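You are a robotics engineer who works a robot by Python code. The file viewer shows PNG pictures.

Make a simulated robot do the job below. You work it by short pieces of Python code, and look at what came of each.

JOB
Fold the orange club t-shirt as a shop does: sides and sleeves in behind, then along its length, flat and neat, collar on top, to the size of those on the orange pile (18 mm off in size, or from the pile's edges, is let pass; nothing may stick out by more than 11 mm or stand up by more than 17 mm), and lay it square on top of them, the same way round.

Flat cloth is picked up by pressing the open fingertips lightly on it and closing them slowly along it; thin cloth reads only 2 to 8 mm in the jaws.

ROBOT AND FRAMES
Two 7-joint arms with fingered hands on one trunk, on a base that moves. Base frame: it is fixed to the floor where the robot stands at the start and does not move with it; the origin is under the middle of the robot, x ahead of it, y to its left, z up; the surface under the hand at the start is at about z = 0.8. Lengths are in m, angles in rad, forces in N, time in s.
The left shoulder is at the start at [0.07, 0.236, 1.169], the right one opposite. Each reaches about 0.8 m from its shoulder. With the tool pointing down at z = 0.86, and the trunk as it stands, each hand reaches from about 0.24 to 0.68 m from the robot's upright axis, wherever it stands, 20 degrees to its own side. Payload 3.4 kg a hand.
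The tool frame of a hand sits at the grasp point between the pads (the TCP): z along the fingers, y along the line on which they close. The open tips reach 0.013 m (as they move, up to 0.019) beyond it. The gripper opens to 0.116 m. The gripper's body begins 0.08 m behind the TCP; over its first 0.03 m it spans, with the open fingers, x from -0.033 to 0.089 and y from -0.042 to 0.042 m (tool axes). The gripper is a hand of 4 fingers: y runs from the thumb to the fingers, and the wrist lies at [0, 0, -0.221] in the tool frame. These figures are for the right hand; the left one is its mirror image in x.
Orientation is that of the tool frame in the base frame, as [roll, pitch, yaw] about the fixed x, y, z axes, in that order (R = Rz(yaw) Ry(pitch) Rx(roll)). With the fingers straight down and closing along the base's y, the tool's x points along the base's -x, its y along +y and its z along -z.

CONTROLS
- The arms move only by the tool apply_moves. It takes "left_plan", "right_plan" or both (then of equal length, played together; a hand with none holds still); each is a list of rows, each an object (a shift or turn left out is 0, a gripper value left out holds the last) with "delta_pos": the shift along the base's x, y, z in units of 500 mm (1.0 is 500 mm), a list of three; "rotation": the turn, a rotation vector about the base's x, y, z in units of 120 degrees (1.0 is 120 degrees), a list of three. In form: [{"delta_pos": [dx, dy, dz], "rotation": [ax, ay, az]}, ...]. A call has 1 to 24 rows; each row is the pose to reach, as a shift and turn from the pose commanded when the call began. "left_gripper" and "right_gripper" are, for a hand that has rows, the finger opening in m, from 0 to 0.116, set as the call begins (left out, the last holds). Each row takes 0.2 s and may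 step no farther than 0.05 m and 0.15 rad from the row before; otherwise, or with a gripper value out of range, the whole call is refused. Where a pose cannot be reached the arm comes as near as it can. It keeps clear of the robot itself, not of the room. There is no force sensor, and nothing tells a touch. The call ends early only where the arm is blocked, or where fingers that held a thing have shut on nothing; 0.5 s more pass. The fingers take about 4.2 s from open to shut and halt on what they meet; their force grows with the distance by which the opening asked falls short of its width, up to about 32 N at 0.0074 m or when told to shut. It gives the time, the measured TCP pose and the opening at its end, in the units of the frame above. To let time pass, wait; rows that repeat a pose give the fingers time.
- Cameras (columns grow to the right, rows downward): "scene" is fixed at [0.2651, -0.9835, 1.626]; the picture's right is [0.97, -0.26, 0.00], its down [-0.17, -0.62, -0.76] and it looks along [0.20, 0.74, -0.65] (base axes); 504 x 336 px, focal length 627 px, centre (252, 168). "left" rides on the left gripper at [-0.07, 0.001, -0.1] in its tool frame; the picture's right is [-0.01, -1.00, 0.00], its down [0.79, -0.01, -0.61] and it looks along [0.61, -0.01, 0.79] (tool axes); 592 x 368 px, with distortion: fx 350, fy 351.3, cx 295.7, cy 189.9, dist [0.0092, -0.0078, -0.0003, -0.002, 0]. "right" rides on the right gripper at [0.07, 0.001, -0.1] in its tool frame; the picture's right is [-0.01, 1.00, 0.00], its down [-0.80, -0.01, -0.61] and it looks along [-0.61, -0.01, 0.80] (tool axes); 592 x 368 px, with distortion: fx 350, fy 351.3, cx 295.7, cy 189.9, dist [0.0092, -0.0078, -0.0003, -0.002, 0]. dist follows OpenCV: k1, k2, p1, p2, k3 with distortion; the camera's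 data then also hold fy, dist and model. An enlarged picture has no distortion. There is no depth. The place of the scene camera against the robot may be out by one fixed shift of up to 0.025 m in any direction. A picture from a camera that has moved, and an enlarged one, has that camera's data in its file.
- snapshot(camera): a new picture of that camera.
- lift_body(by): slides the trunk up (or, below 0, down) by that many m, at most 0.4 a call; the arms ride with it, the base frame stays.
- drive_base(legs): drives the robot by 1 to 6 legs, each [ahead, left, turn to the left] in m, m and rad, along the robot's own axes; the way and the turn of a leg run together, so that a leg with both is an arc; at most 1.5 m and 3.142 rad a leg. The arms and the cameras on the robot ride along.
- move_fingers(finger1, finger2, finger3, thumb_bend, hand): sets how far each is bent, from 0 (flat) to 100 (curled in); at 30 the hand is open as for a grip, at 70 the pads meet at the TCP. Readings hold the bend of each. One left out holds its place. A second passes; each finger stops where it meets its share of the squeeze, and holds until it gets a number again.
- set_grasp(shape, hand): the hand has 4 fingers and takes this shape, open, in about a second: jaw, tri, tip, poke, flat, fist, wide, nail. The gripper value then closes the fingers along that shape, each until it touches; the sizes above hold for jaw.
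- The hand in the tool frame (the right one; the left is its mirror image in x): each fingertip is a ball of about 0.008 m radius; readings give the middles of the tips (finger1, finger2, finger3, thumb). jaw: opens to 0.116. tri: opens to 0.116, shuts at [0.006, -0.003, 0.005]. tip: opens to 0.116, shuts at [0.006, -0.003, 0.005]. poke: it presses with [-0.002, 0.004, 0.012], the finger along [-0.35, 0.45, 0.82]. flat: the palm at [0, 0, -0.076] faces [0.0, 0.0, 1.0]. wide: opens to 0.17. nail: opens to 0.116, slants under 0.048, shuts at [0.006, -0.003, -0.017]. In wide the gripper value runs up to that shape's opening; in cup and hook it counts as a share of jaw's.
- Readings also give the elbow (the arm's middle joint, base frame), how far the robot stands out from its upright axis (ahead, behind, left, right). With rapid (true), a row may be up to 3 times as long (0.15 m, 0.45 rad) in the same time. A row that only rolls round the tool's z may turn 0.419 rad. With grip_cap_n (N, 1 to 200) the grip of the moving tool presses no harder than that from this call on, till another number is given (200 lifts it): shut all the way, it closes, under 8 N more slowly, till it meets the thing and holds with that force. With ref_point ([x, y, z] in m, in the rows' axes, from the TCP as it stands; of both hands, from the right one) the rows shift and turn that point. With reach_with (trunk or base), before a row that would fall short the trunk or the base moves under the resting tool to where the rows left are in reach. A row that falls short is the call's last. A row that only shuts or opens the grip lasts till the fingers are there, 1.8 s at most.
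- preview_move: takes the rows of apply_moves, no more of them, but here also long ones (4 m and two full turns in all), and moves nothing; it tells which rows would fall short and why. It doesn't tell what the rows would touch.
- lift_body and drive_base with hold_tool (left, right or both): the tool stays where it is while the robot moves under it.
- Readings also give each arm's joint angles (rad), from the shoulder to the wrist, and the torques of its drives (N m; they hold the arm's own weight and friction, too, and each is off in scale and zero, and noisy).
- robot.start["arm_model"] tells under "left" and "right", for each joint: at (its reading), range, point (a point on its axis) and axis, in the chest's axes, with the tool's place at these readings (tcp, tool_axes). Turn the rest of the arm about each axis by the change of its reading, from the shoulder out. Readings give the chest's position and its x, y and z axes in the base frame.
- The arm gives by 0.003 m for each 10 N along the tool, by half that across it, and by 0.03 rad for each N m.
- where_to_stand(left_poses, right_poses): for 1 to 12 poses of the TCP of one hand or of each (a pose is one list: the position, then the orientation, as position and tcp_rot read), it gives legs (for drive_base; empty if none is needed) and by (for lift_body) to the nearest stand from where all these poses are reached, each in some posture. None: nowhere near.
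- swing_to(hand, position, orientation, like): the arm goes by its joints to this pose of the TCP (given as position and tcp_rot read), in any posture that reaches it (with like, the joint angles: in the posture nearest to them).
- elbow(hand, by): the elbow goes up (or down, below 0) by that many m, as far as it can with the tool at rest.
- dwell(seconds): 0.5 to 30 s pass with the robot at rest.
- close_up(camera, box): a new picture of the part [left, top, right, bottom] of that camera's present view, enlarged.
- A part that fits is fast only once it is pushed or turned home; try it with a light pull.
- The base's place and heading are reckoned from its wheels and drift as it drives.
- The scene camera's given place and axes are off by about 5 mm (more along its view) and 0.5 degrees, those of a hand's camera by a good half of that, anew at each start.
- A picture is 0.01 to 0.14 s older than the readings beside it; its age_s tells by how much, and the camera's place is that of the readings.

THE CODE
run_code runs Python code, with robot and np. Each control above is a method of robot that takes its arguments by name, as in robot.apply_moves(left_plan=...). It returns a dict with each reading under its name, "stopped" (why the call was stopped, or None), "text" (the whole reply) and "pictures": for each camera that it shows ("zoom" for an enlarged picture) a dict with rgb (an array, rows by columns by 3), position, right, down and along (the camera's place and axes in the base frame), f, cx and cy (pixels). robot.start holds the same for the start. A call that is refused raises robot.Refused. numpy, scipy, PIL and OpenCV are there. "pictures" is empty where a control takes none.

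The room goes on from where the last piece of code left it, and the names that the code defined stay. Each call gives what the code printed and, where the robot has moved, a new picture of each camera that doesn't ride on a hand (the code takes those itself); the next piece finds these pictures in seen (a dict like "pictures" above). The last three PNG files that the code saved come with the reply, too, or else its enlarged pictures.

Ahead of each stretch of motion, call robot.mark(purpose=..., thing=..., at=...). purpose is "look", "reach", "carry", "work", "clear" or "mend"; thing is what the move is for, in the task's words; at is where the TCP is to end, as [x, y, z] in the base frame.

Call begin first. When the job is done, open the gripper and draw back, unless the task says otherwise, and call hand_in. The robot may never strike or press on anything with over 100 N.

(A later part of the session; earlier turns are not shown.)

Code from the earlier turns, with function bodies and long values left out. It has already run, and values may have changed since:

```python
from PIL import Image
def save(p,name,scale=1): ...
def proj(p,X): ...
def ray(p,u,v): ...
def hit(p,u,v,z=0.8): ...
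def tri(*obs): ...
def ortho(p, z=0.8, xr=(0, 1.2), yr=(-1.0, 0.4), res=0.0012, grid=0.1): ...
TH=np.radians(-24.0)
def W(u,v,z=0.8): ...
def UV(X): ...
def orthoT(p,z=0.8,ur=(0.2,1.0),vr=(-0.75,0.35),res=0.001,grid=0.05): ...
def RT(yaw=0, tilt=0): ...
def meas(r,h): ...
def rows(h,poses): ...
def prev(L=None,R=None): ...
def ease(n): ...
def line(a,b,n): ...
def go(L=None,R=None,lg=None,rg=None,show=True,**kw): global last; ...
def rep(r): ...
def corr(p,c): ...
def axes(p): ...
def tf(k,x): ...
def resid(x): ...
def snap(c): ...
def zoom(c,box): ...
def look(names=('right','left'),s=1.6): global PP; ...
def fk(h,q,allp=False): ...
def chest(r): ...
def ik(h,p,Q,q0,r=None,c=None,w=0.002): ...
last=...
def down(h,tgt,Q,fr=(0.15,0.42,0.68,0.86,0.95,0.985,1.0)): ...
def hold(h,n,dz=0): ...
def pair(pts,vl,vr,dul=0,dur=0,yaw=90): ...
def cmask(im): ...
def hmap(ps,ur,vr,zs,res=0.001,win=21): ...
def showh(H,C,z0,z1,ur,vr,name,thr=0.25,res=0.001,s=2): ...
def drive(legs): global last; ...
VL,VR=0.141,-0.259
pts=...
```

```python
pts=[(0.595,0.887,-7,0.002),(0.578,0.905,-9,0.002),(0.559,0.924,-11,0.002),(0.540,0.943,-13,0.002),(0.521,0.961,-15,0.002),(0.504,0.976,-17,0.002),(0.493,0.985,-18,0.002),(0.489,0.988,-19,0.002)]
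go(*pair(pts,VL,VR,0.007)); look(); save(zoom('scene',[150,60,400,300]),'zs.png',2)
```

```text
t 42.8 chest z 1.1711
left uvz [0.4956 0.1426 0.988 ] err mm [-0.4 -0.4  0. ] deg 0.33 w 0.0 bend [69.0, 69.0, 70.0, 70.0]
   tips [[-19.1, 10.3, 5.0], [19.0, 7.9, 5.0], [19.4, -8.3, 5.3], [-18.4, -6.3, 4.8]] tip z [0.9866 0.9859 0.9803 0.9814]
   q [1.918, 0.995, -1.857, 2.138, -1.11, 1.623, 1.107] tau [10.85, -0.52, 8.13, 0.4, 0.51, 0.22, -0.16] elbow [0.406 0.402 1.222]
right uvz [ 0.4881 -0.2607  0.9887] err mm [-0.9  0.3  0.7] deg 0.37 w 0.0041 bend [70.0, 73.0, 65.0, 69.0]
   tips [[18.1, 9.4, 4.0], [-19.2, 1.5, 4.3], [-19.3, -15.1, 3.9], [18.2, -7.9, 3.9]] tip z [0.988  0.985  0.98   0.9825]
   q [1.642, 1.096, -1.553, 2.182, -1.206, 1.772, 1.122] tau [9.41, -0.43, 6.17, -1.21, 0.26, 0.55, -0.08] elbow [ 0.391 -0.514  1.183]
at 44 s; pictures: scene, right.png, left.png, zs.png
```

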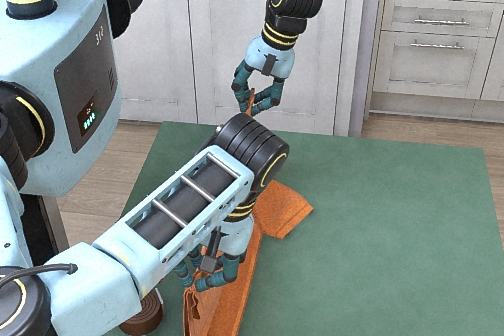

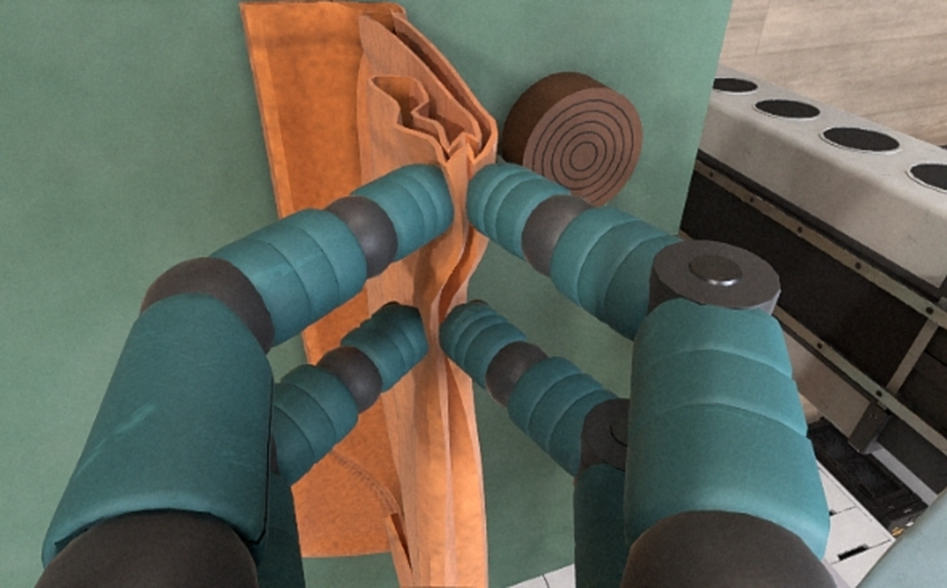

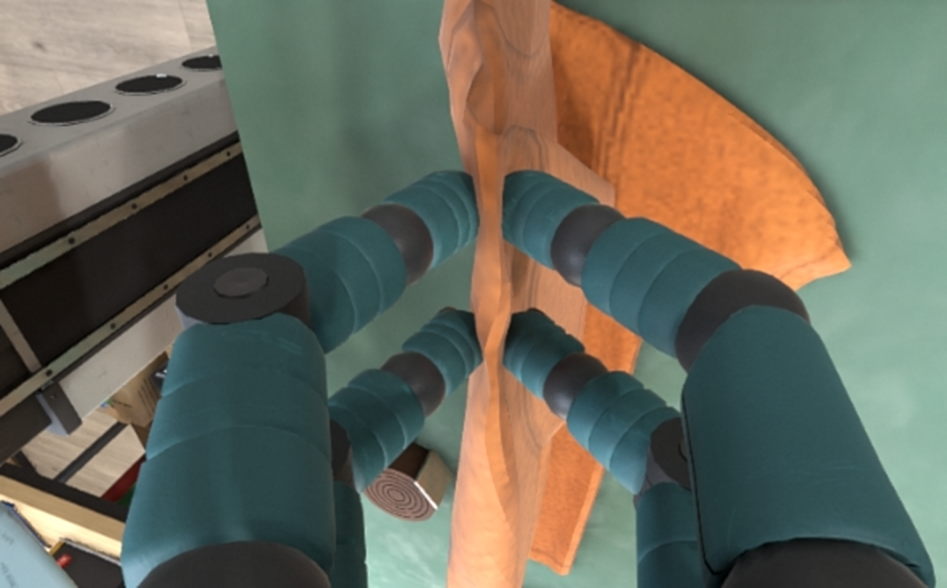

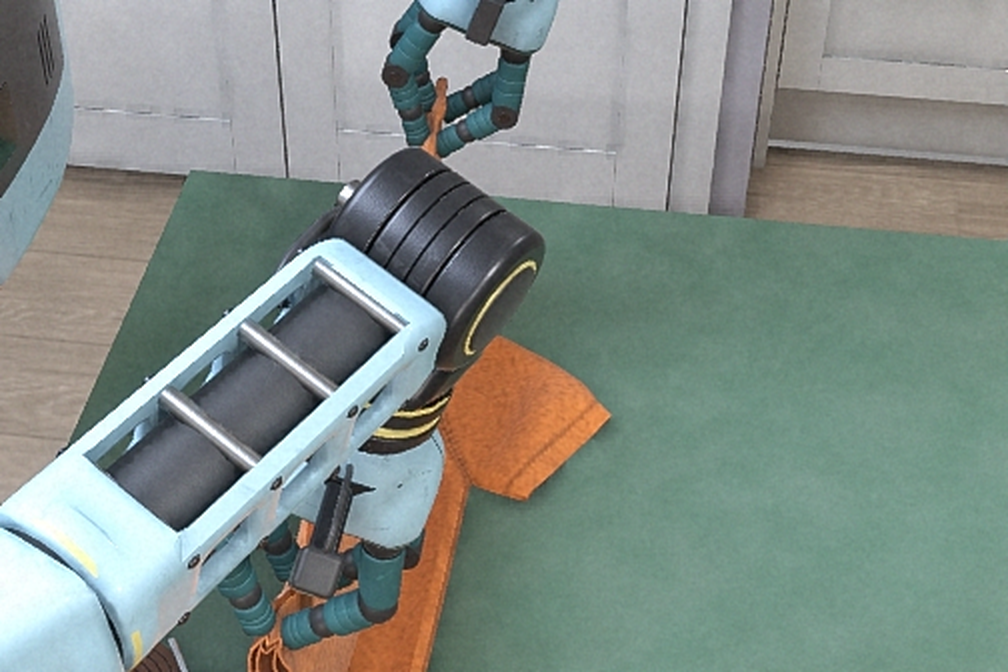

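```python
print('flap hem corner',UV(hit(PP['right'],150,1.5,0.803)),'flap edge',UV(hit(PP['right'],190,228,0.805)),UV(hit(PP['left'],402,215,0.805)),UV(hit(PP['left'],355,359,0.803)))
print('sleeve1 tip',UV(hit(PP['left'],531,165,0.805)),UV(hit(PP['scene'],313,208,0.805)))
print('root at hem',UV(hit(PP['right'],252,5,0.805)))
for rp in [(243,322),(249,320)]:
  for lp in [(383,123),(365,190)]:
    X,e=tri((PP['left'],*lp),(PP['right'],*rp)); print(rp,lp,UV(X).round(3),np.round(e,4))
save(zoom('right',[190,270,330,368]),'zr.png',1.8); save(zoom('left',[300,50,460,290]),'zl.png',1.8)
```

```text
flap hem corner [ 0.52545881 -0.29050572  0.803     ] flap edge [ 0.53727827 -0.08827979  0.805     ] [ 0.53875697 -0.01091831  0.805     ] [ 0.52570353 -0.29971958  0.803     ]
sleeve1 tip [0.6227742 0.0659086 0.805    ] [0.62386461 0.07034055 0.805     ]
root at hem [ 0.45627959 -0.28466505  0.805     ]
(243, 322) (383, 123) [0.504 0.085 0.812] [0.002 0.002]
(243, 322) (365, 190) [0.503 0.038 0.843] [0.0004 0.0004]
(249, 320) (383, 123) [0.5   0.084 0.812] [0.006 0.006]
(249, 320) (365, 190) [0.5   0.037 0.843] [0.0032 0.0032]
at 44 s; pictures: zr.png, zl.png
```

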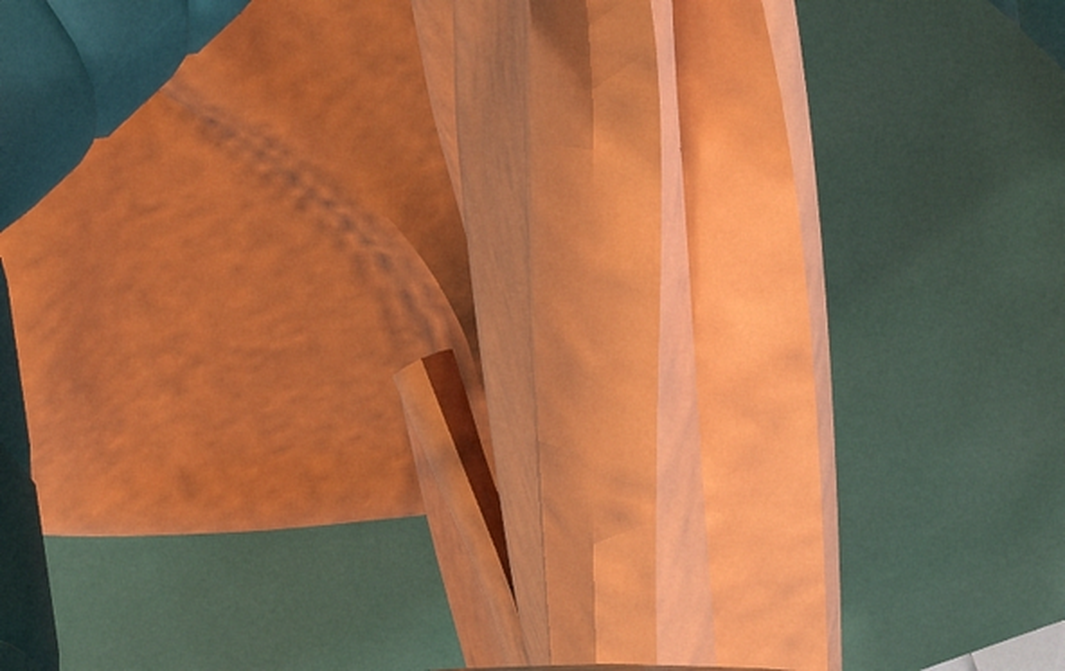

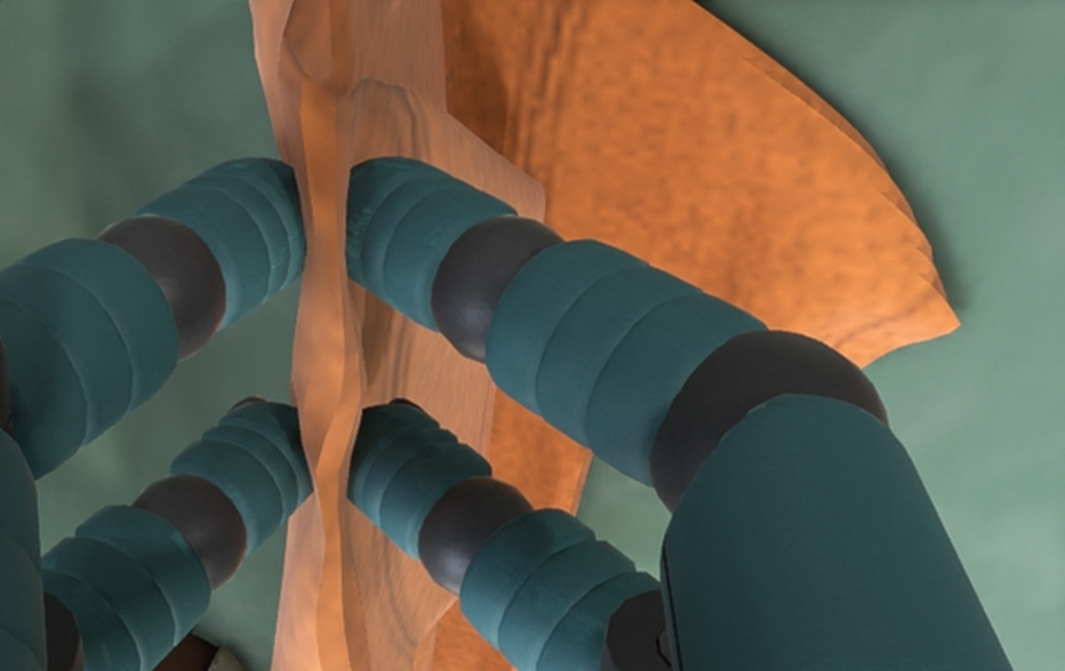

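```python
robot.mark(purpose="work",thing="orange club t-shirt, lay far side and sleeve under",at=[float(a) for a in W(0.645,VR,0.822)])
pts=[(0.480,0.990,-21,0.002),(0.471,0.989,-24,0.002),(0.470,0.985,-26,0.002),(0.478,0.980,-28,0.002),(0.495,0.975,-30,0.002),(0.513,0.967,-30,0.002),(0.529,0.955,-30,0.002),(0.544,0.938,-30,0.002),(0.556,0.921,-30,0.002),(0.562,0.911,-30,0.002)]
go(*pair(pts,VL,VR,0.007)); look(); save(zoom('scene',[150,60,400,300]),'zs.png',2)
```

```text
t 46.3 chest z 1.1711
left uvz [0.5681 0.1429 0.9104] err mm [-0.9 -0.1 -0.6] deg 0.36 w 0.0 bend [69.0, 69.0, 70.0, 70.0]
   tips [[-19.1, 10.3, 5.0], [18.9, 9.5, 5.2], [19.4, -8.3, 5.3], [-18.4, -6.3, 4.8]] tip z [0.9113 0.9107 0.9016 0.9031]
   q [1.688, 0.712, -1.936, 1.602, -1.094, 1.637, 0.82] tau [15.37, 1.2, 8.08, 0.93, 0.4, 0.22, -0.13] elbow [0.464 0.346 1.187]
right uvz [ 0.5605 -0.2603  0.911 ] err mm [-1.5  0.7  0. ] deg 0.24 w 0.0042 bend [70.0, 73.0, 66.0, 69.0]
   tips [[18.1, 9.4, 4.0], [-19.2, 1.5, 4.3], [-18.8, -15.3, 2.4], [17.9, -6.8, 4.1]] tip z [0.9122 0.908  0.9013 0.9041]
   q [1.497, 0.819, -1.676, 1.656, -1.248, 1.765, 0.85] tau [12.05, 0.29, 6.25, -0.22, 0.12, 0.56, -0.07] elbow [ 0.448 -0.465  1.153]
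at 47 s; pictures: scene, right.png, left.png, zs.png
```

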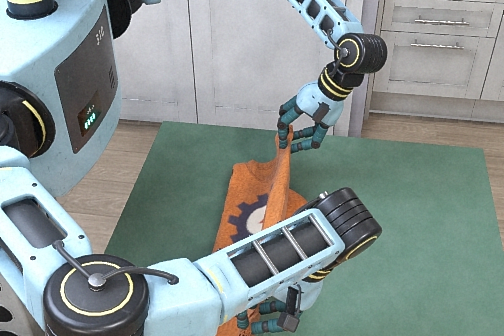

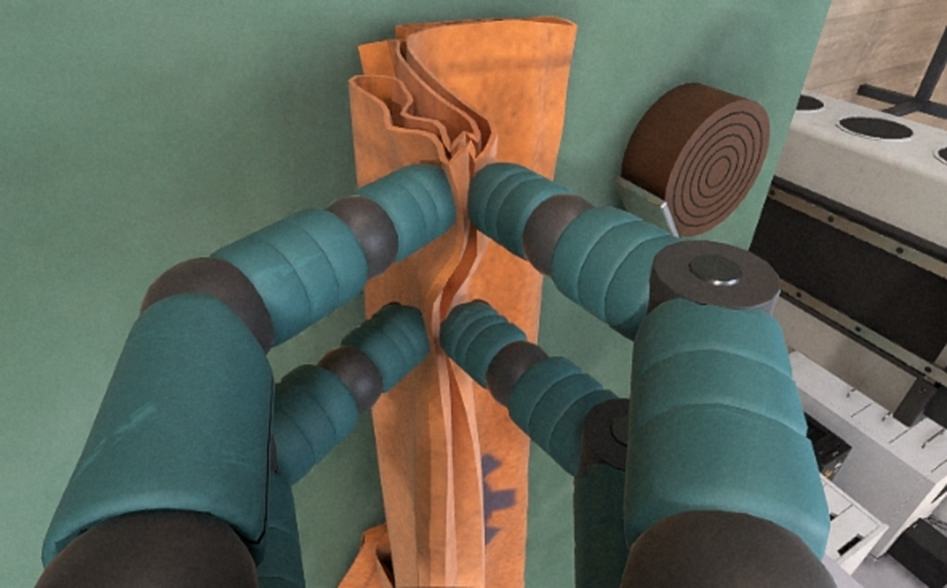

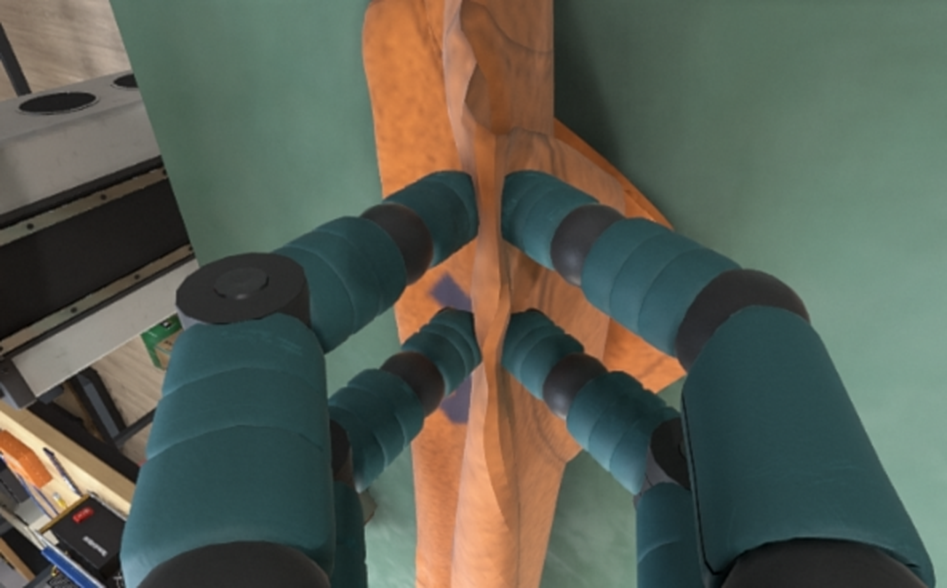

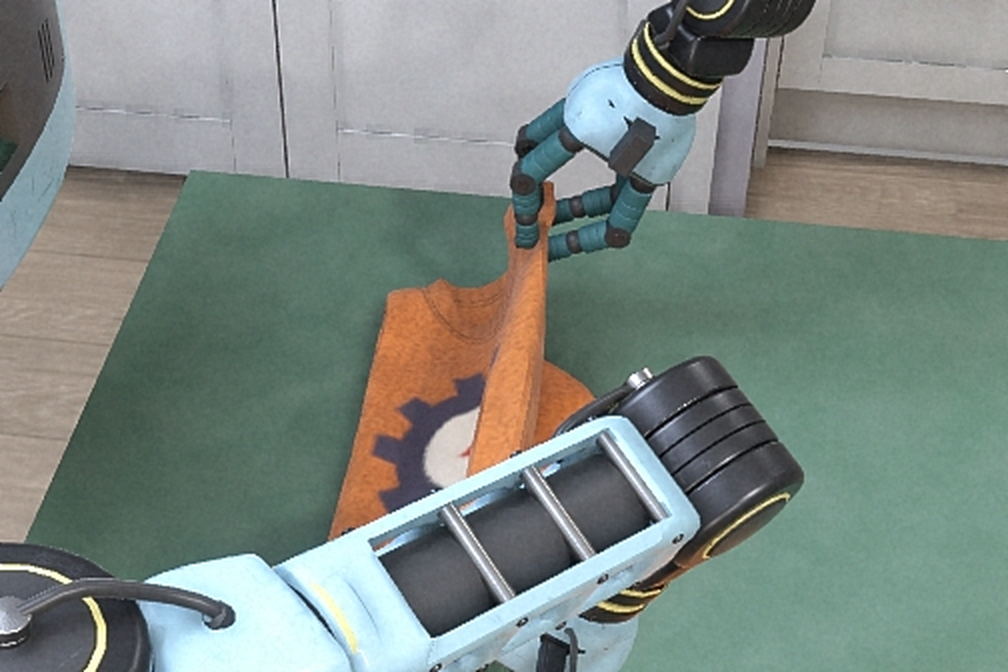

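```python
for nm,c,uv in [('near edge hem','right',(360,15)),('near edge','right',(341,120)),('near edge','right',(329,300)),('near edge sh','left',(227,20)),('near edge','left',(250,215)),('near edge','left',(262,340)),('flap1 hem','right',(224,29)),('scene sh','scene',(234,166)),('scene','scene',(217,250))]:
    print(nm,UV(hit(PP[c],*uv,0.806)).round(4))
save(zoom('right',[180,290,300,368]),'zr.png',1.8); save(zoom('right',[200,0,380,120]),'zr2.png',1.8)
```

```text
near edge hem [ 0.45   -0.2836  0.806 ]
near edge [ 0.4588 -0.2124  0.806 ]
near edge [0.4558 0.0143 0.806 ]
near edge sh [0.4503 0.1629 0.806 ]
near edge [ 0.4551 -0.0021  0.806 ]
near edge [ 0.4573 -0.2143  0.806 ]
flap1 hem [ 0.5419 -0.286   0.806 ]
scene sh [0.4559 0.1675 0.806 ]
scene [ 0.4673 -0.0611  0.806 ]
at 47 s; pictures: zr.png, zr2.png
```

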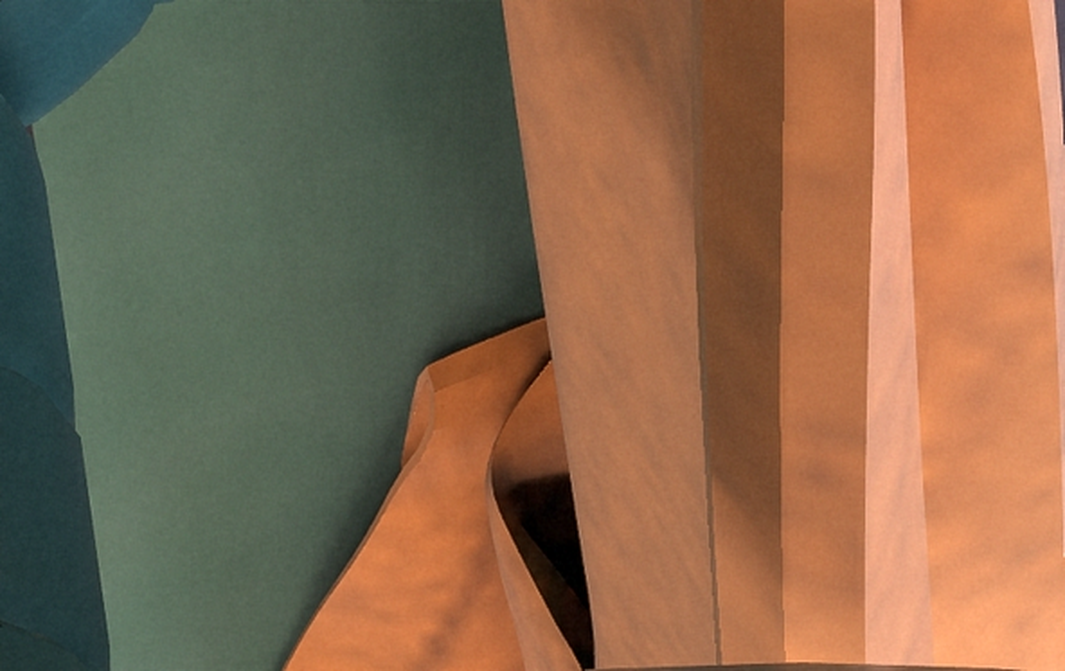

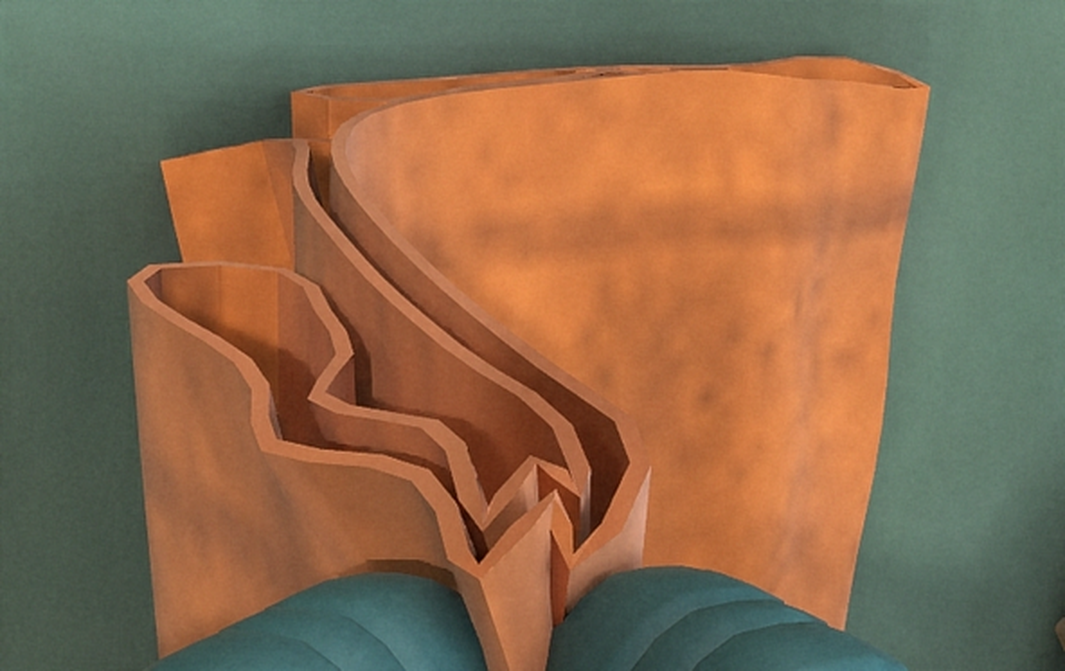

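```python
pts=[(0.567,0.901,-30,0.002),(0.577,0.885,-30,0.002),(0.590,0.872,-30,0.002),(0.606,0.861,-30,0.002),(0.621,0.848,-30,0.002),(0.633,0.836,-30,0.0015),(0.640,0.827,-30,0.001),(0.642,0.823,-30,0.001)]
go(*pair(pts,VL,VR,0.007)); look(); save(zoom('scene',[180,100,400,300]),'zs.png',2)
```

```text
t 48.6 chest z 1.1711
left uvz [0.6486 0.1413 0.8231] err mm [-0.4 -0.7  0.1] deg 0.43 w 0.0 bend [69.0, 69.0, 70.0, 70.0]
   tips [[-19.1, 10.3, 5.0], [18.9, 8.5, 4.9], [19.4, -8.3, 5.3], [-18.4, -6.3, 4.8]] tip z [0.824  0.8232 0.8143 0.8158]
   q [1.454, 0.38, -1.943, 0.939, -1.141, 1.628, 0.504] tau [17.72, 1.25, 5.86, 0.55, 0.28, 0.2, -0.14] elbow [0.502 0.264 1.13 ]
right uvz [ 0.6411 -0.2591  0.8232] err mm [-0.9  0.9  0.2] deg 0.27 w 0.0042 bend [70.0, 73.0, 66.0, 69.0]
   tips [[18.1, 9.4, 4.0], [-19.2, 1.5, 4.3], [-18.8, -15.3, 2.4], [17.9, -6.8, 4.1]] tip z [0.8244 0.8203 0.8135 0.8162]
   q [1.351, 0.489, -1.716, 1.028, -1.344, 1.703, 0.532] tau [14.18, 0.94, 5.36, -0.28, 0.09, 0.48, -0.18] elbow [ 0.488 -0.388  1.112]
at 49 s; pictures: scene, right.png, left.png, zs.png
```

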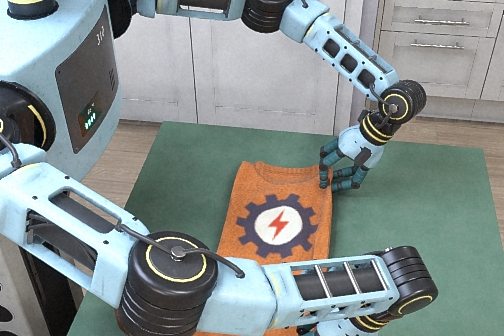

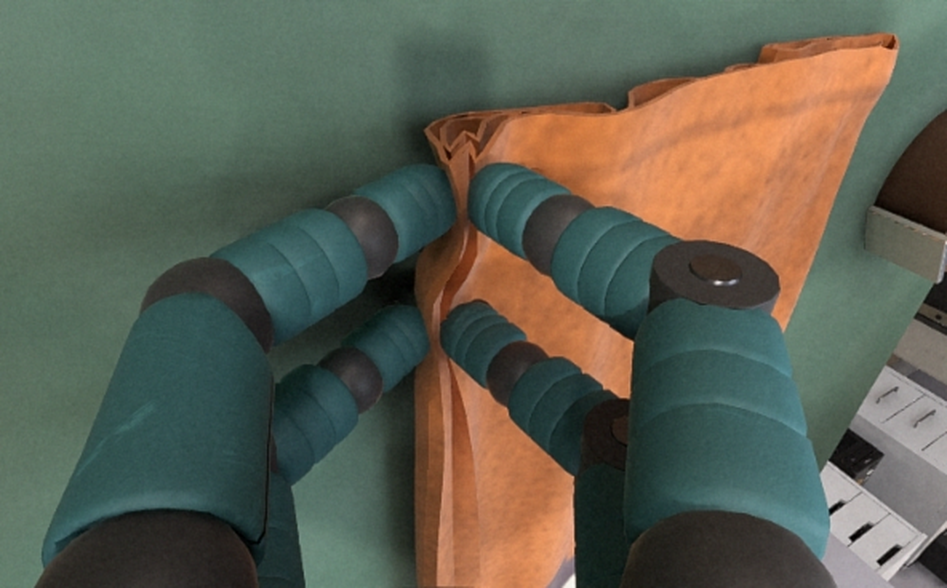

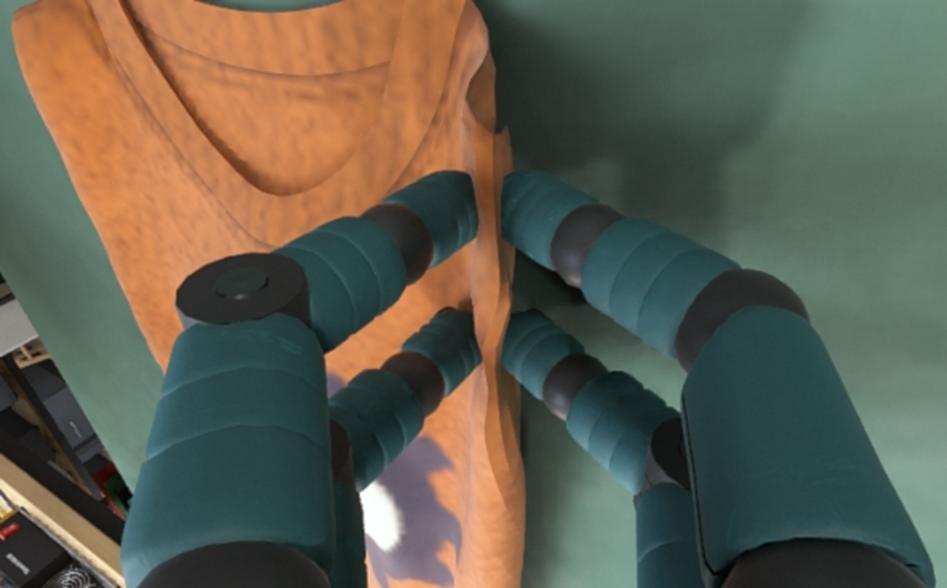

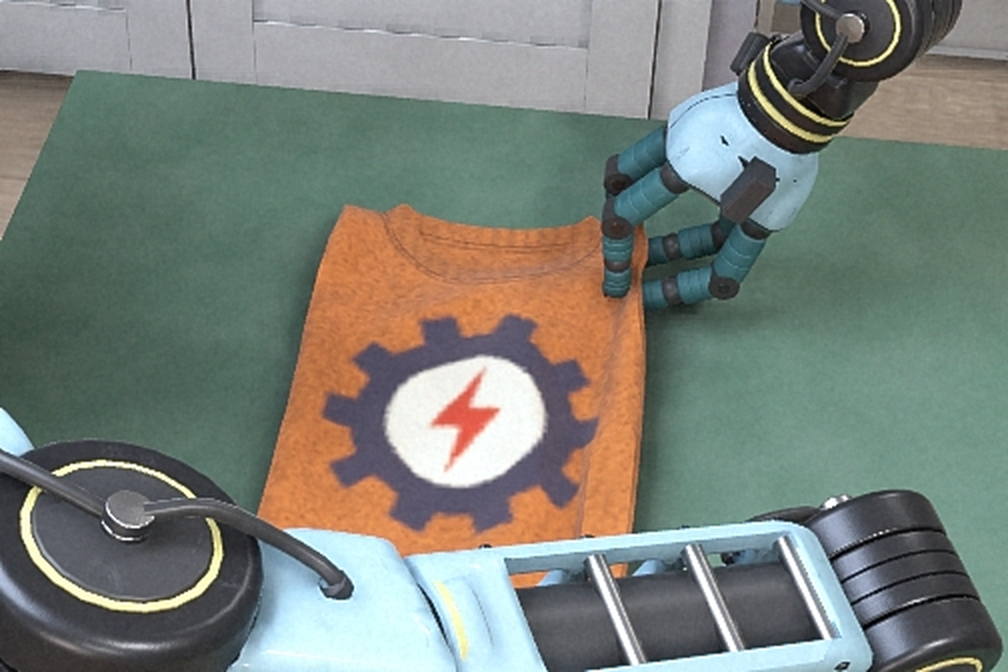

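```python
for nm,c,uv in [('near edge hem','right',(561,24)),('near edge','right',(520,120)),('near edge','right',(492,205)),('near edge sh','left',(8,15)),('near edge','left',(57,130)),('near edge','left',(100,228)),('far','right',(260,300)),('far','right',(265,82)),('far','left',(328,330))]:
    print(nm,UV(hit(PP[c],*uv,0.808)).round(4))
zs=zoom('scene',[200,140,370,280])
Image.fromarray(orthoT(zs,0.808,(0.42,0.72),(-0.1,0.23),0.0005,0.02)).save('a.png')
save(zoom('right',[240,0,590,150]),'zr2.png',2)
```

```text
near edge hem [ 0.4671 -0.2868  0.808 ]
near edge [ 0.4685 -0.2317  0.808 ]
near edge [ 0.4577 -0.1585  0.808 ]
near edge sh [0.4539 0.1702 0.808 ]
near edge [0.452  0.1007 0.808 ]
near edge [0.4515 0.012  0.808 ]
far [ 0.6513 -0.1761  0.808 ]
far [ 0.6411 -0.2883  0.808 ]
far [0.6563 0.0344 0.808 ]
at 49 s; pictures: a.png, zr2.png
```

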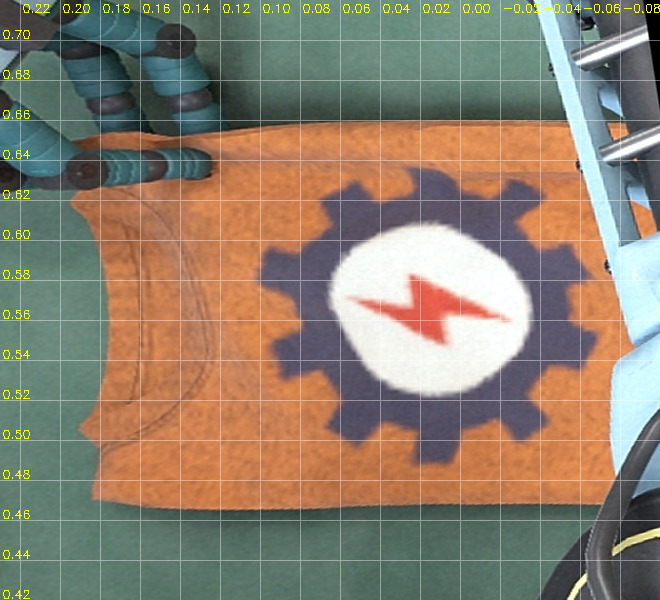

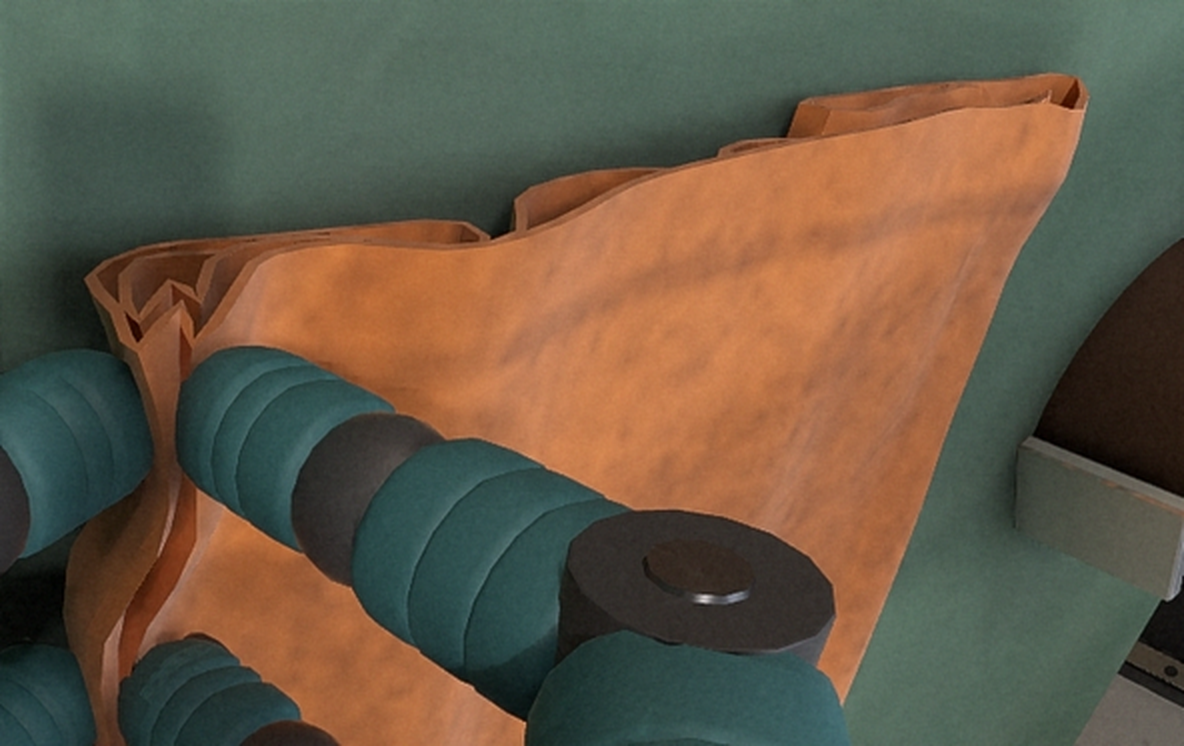

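```python
robot.mark(purpose="clear",thing="orange club t-shirt, far fold",at=[float(a) for a in W(0.64,VR,0.93)])
pts=[(0.642,0.824,-30,0.001),(0.644,0.826,-30,0.001),(0.646,0.828,-30,0.001),(0.649,0.829,-30,0.001),(0.654,0.832,-30,0.001),(0.661,0.840,-29,0.001),(0.666,0.856,-26,0.001),(0.663,0.878,-20,0.001),(0.652,0.90,-13,0.0),(0.638,0.918,-6,-0.002),(0.628,0.928,-1,-0.004),(0.625,0.93,0,-0.005)]
a=pair(pts,VL,VR,0.007); t=prev(*a); print(t[:100])
if t.startswith('every'):
    go(a[0][:4],a[1][:4],lg=0.03,rg=0.03,show=False)
    go(a[0][4:],a[1][4:],lg=0.04,rg=0.04); look(); save(zoom('scene',[180,100,400,300]),'zs.png',2)
```

```text
every row is in reach
left fingertips at the last pose, as now bent (base frame): [[0.631, -0.111, 0
t 52.2 chest z 1.1704
left uvz [0.632  0.1356 0.9299] err mm [-0.  -0.4 -0.1] deg 0.37 w 0.0409 bend [56.0, 56.0, 56.0, 56.0]
   tips [[-19.3, 28.4, 4.8], [19.1, 27.6, 3.4], [19.3, -27.4, 4.4], [-18.8, -27.6, 4.2]] tip z [0.925  0.9265 0.9256 0.9257]
   q [1.854, 0.817, -1.965, 1.859, -1.435, 1.337, 0.995] tau [14.25, -0.16, 9.13, 0.59, 0.26, -0.23, -0.13] elbow [0.442 0.369 1.218]
right uvz [ 0.6241 -0.2534  0.93  ] err mm [-0.9  0.6  0. ] deg 0.41 w 0.04 bend [56.0, 56.0, 56.0, 56.0]
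   tips [[19.1, 27.9, 5.4], [-19.5, 27.8, 5.1], [-18.7, -28.6, 3.7], [17.7, -28.0, 4.9]] tip z [0.9245 0.9247 0.9264 0.9253]
   q [1.62, 0.932, -1.682, 1.909, -1.576, 1.491, 0.976] tau [11.85, -0.01, 6.98, -0.28, -0.04, 0.25, -0.13] elbow [ 0.427 -0.486  1.176]
at 52 s; pictures: scene, right.png, left.png, zs.png
```

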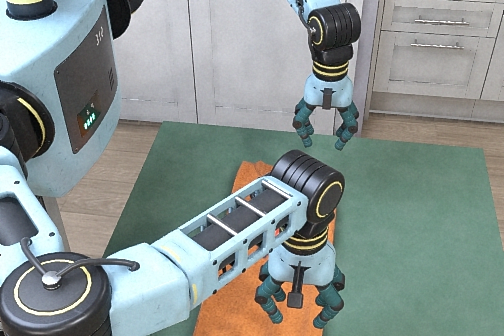

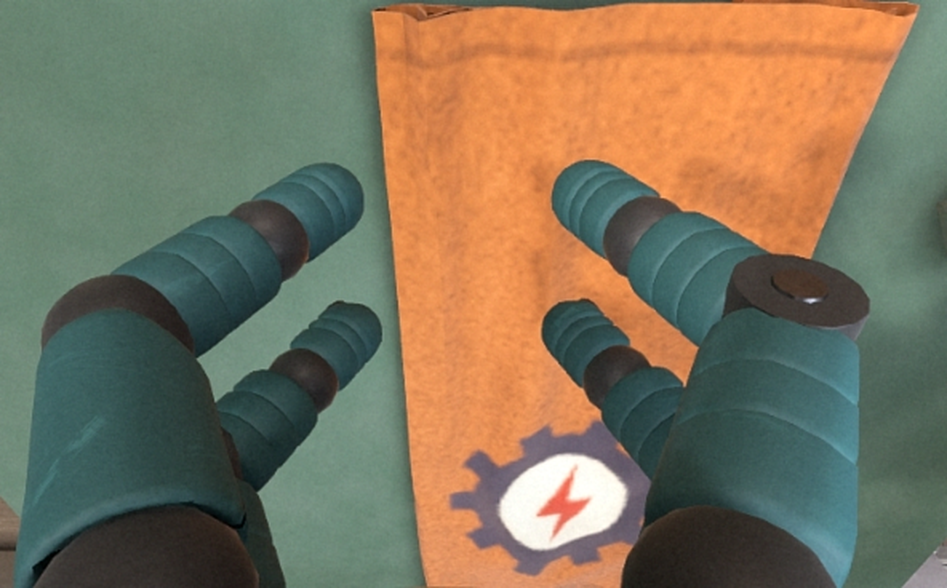

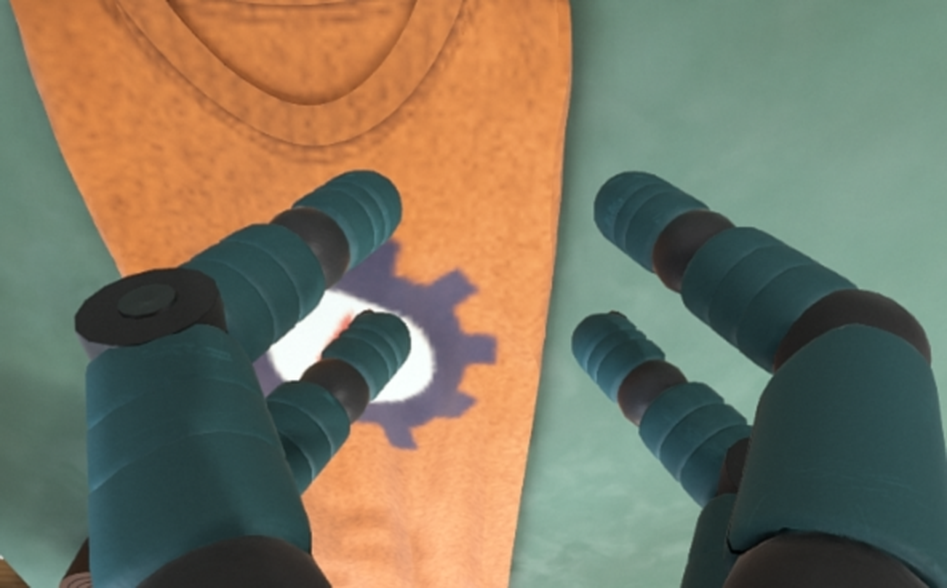

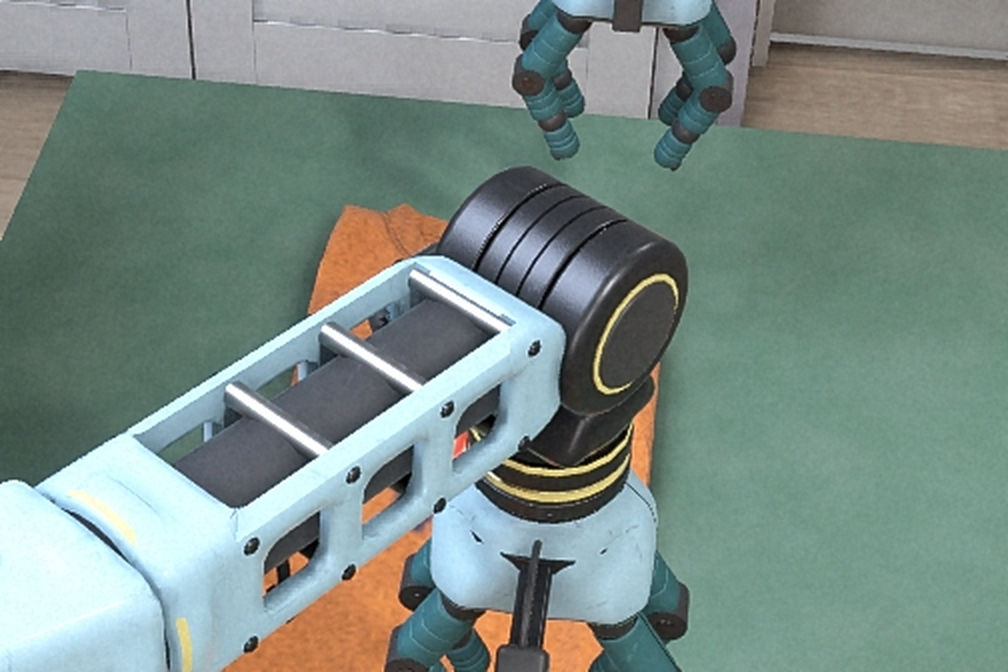

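```python
P5=dict(PP); P5['sz']=zoom('scene',[200,140,370,280])
ur,vr=(0.43,0.70),(-0.32,0.23)
Image.fromarray(np.vstack([orthoT(P5[c],0.809,ur,vr,0.0005,0.02) for c in('right','left')])).save('a.png')
H,C=hmap([P5['scene'],P5['left'],P5['right']],ur,vr,np.arange(0.798,0.84,0.001)); showh(H,C,0.8,0.83,ur,vr,'h.png')
for z in (0.803,0.808,0.813): print('collar near tip',UV(hit(P5['sz'],*proj(P5['sz'],hit(P5['scene'],268.5,161,z))[0],z)))
def pl(p,Q): return [float(a) for a in p]+[float(a) for a in Q.as_euler('xyz')]
for tilt in(-20,-30):
    Lp=[pl(W(0.657,-0.397,0.86),RT(90,tilt)),pl(W(0.43,-0.397,1.09),RT(90,-10))]; Rp=[pl(W(0.657,-0.529,0.86),RT(90,tilt)),pl(W(0.43,-0.529,1.09),RT(90,-10))]
    r=robot.where_to_stand(left_poses=Lp,right_poses=Rp); print(tilt,r['text'])
```

```text
collar near tip [0.52220412 0.19712136 0.803     ]
collar near tip [0.52298991 0.19112541 0.808     ]
collar near tip [0.5237757  0.18512947 0.813     ]
-20 legs: None
by: None
-30 legs: None
by: None
at 52 s; pictures: scene, a.png, h.png
```

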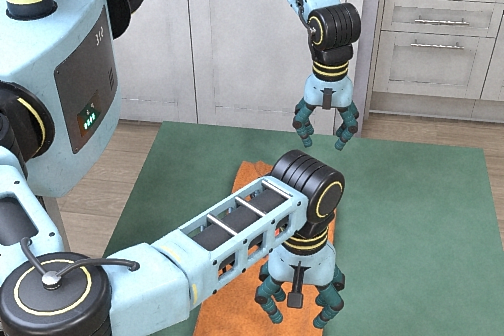

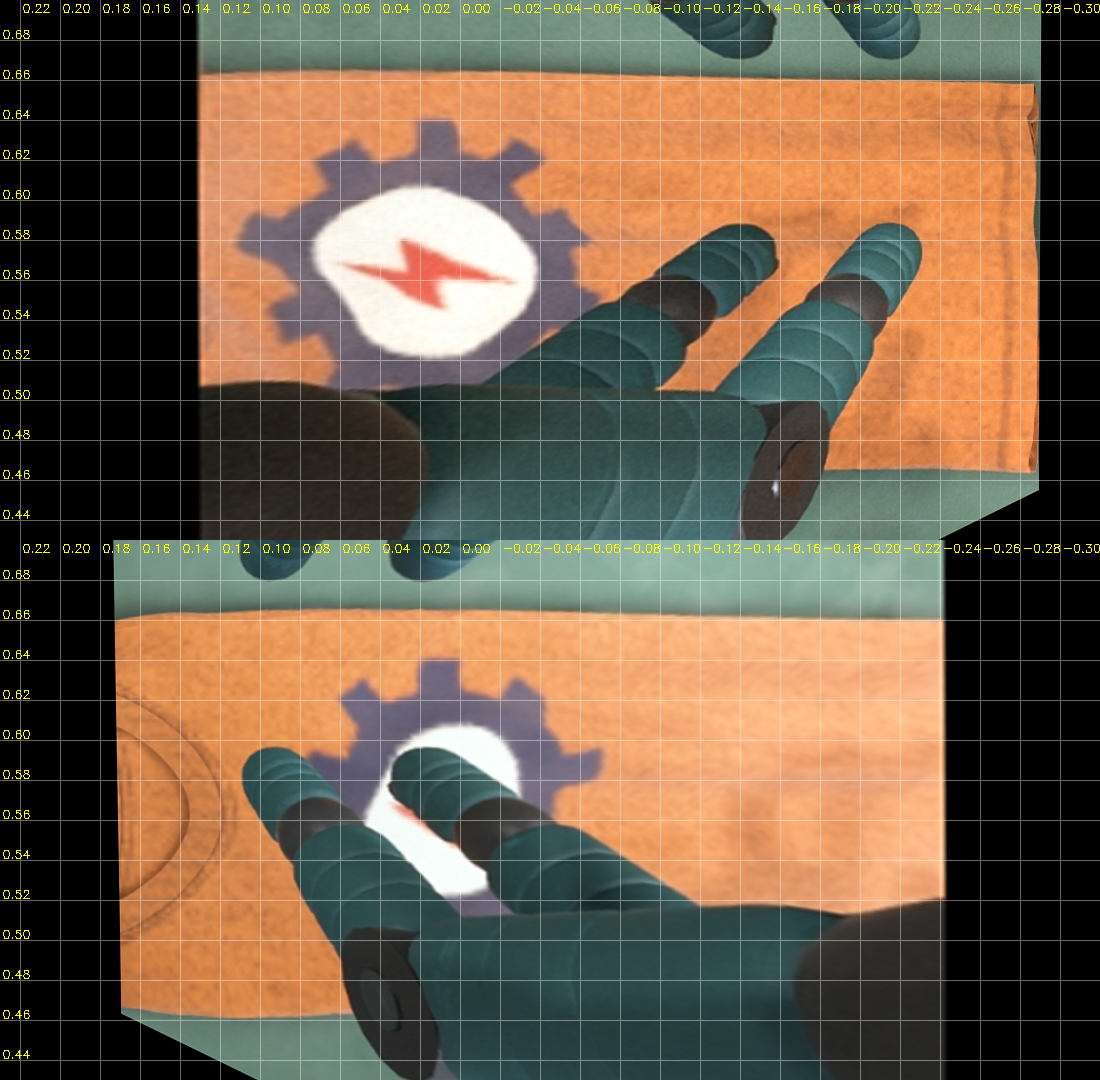

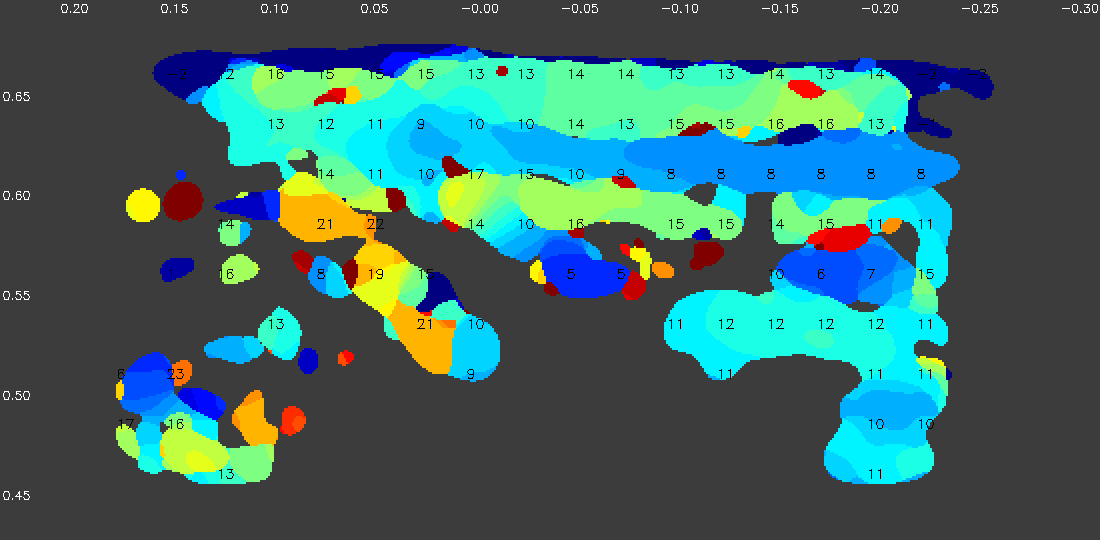

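```python
import re
def wts(Lp=None,Rp=None):
    kw={}
    if Lp: kw['left_poses']=[pl(*a) for a in Lp]
    if Rp: kw['right_poses']=[pl(*a) for a in Rp]
    r=robot.where_to_stand(**kw); legs=r.get('legs'); by=r.get('by')
    if legs is None: return None
    b=np.array(last['robot x, y, heading'],float)
    for a,l,t in legs:
        th=b[2]+t/2; b[:2]+=[a*np.cos(th)-l*np.sin(th),a*np.sin(th)+l*np.cos(th)]; b[2]+=t
    return UV([b[0],b[1],0])[:2].round(3).tolist(),round(np.degrees(b[2]-TH),1),by
for tilt in(0,-10,-20,-30):
    Lp=[(W(0.657,-0.397,0.86),RT(90,tilt))];Rp=[(W(0.657,-0.529,0.86),RT(90,tilt))]
    print(tilt,'both',wts(Lp,Rp),'L',wts(Lp,None),'R',wts(None,Rp))
Lp=[(W(0.43,-0.397,1.09),RT(90,0))];Rp=[(W(0.43,-0.529,1.09),RT(90,0))]
print('top',wts(Lp,Rp))
Lp=[(W(0.632,-0.05,0.82),RT(0,0))];Rp=[(W(0.495,-0.05,0.82),RT(0,0))]
print('pinch',wts(Lp,Rp)); print(prev(Lp,Rp))
```

```text
0 both ([0.172, -0.272], np.float64(-15.1), -0.1) L ([0.172, -0.272], np.float64(-30.1), 0.0) R ([0.172, -0.122], np.float64(-0.1), 0.0)
-10 both ([0.172, -0.272], np.float64(-15.1), -0.1) L ([0.172, -0.272], np.float64(-30.1), 0.0) R ([0.172, -0.122], np.float64(14.9), 0.0)
-20 both ([0.771, -0.949], np.float64(89.9), -0.1) L ([0.172, -0.122], np.float64(-60.1), -0.1) R ([0.172, -0.197], np.float64(14.9), 0.0)
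-30 both ([0.846, -0.949], np.float64(89.9), -0.1) L ([0.172, -0.197], np.float64(-60.1), 0.0) R ([0.172, -0.197], np.float64(29.9), 0.0)
top ([0.172, -0.272], np.float64(-0.1), 0.0)
pinch ([0.173, -0.047], np.float64(-0.1), -0.1)
every row is in reach
left fingertips at the last pose, as now bent (base frame): [[0.585, -0.285, 0.816], [0.55, -0.269, 0.816], [0.528, -0.32, 0.816], [0.562, -0.336, 0.816]]
right fingertips at the last pose, as now bent (base frame): [[0.425, -0.213, 0.815], [0.46, -0.228, 0.815], [0.437, -0.279, 0.816], [0.403, -0.264, 0.815]]
at 52 s; pictures: scene
```

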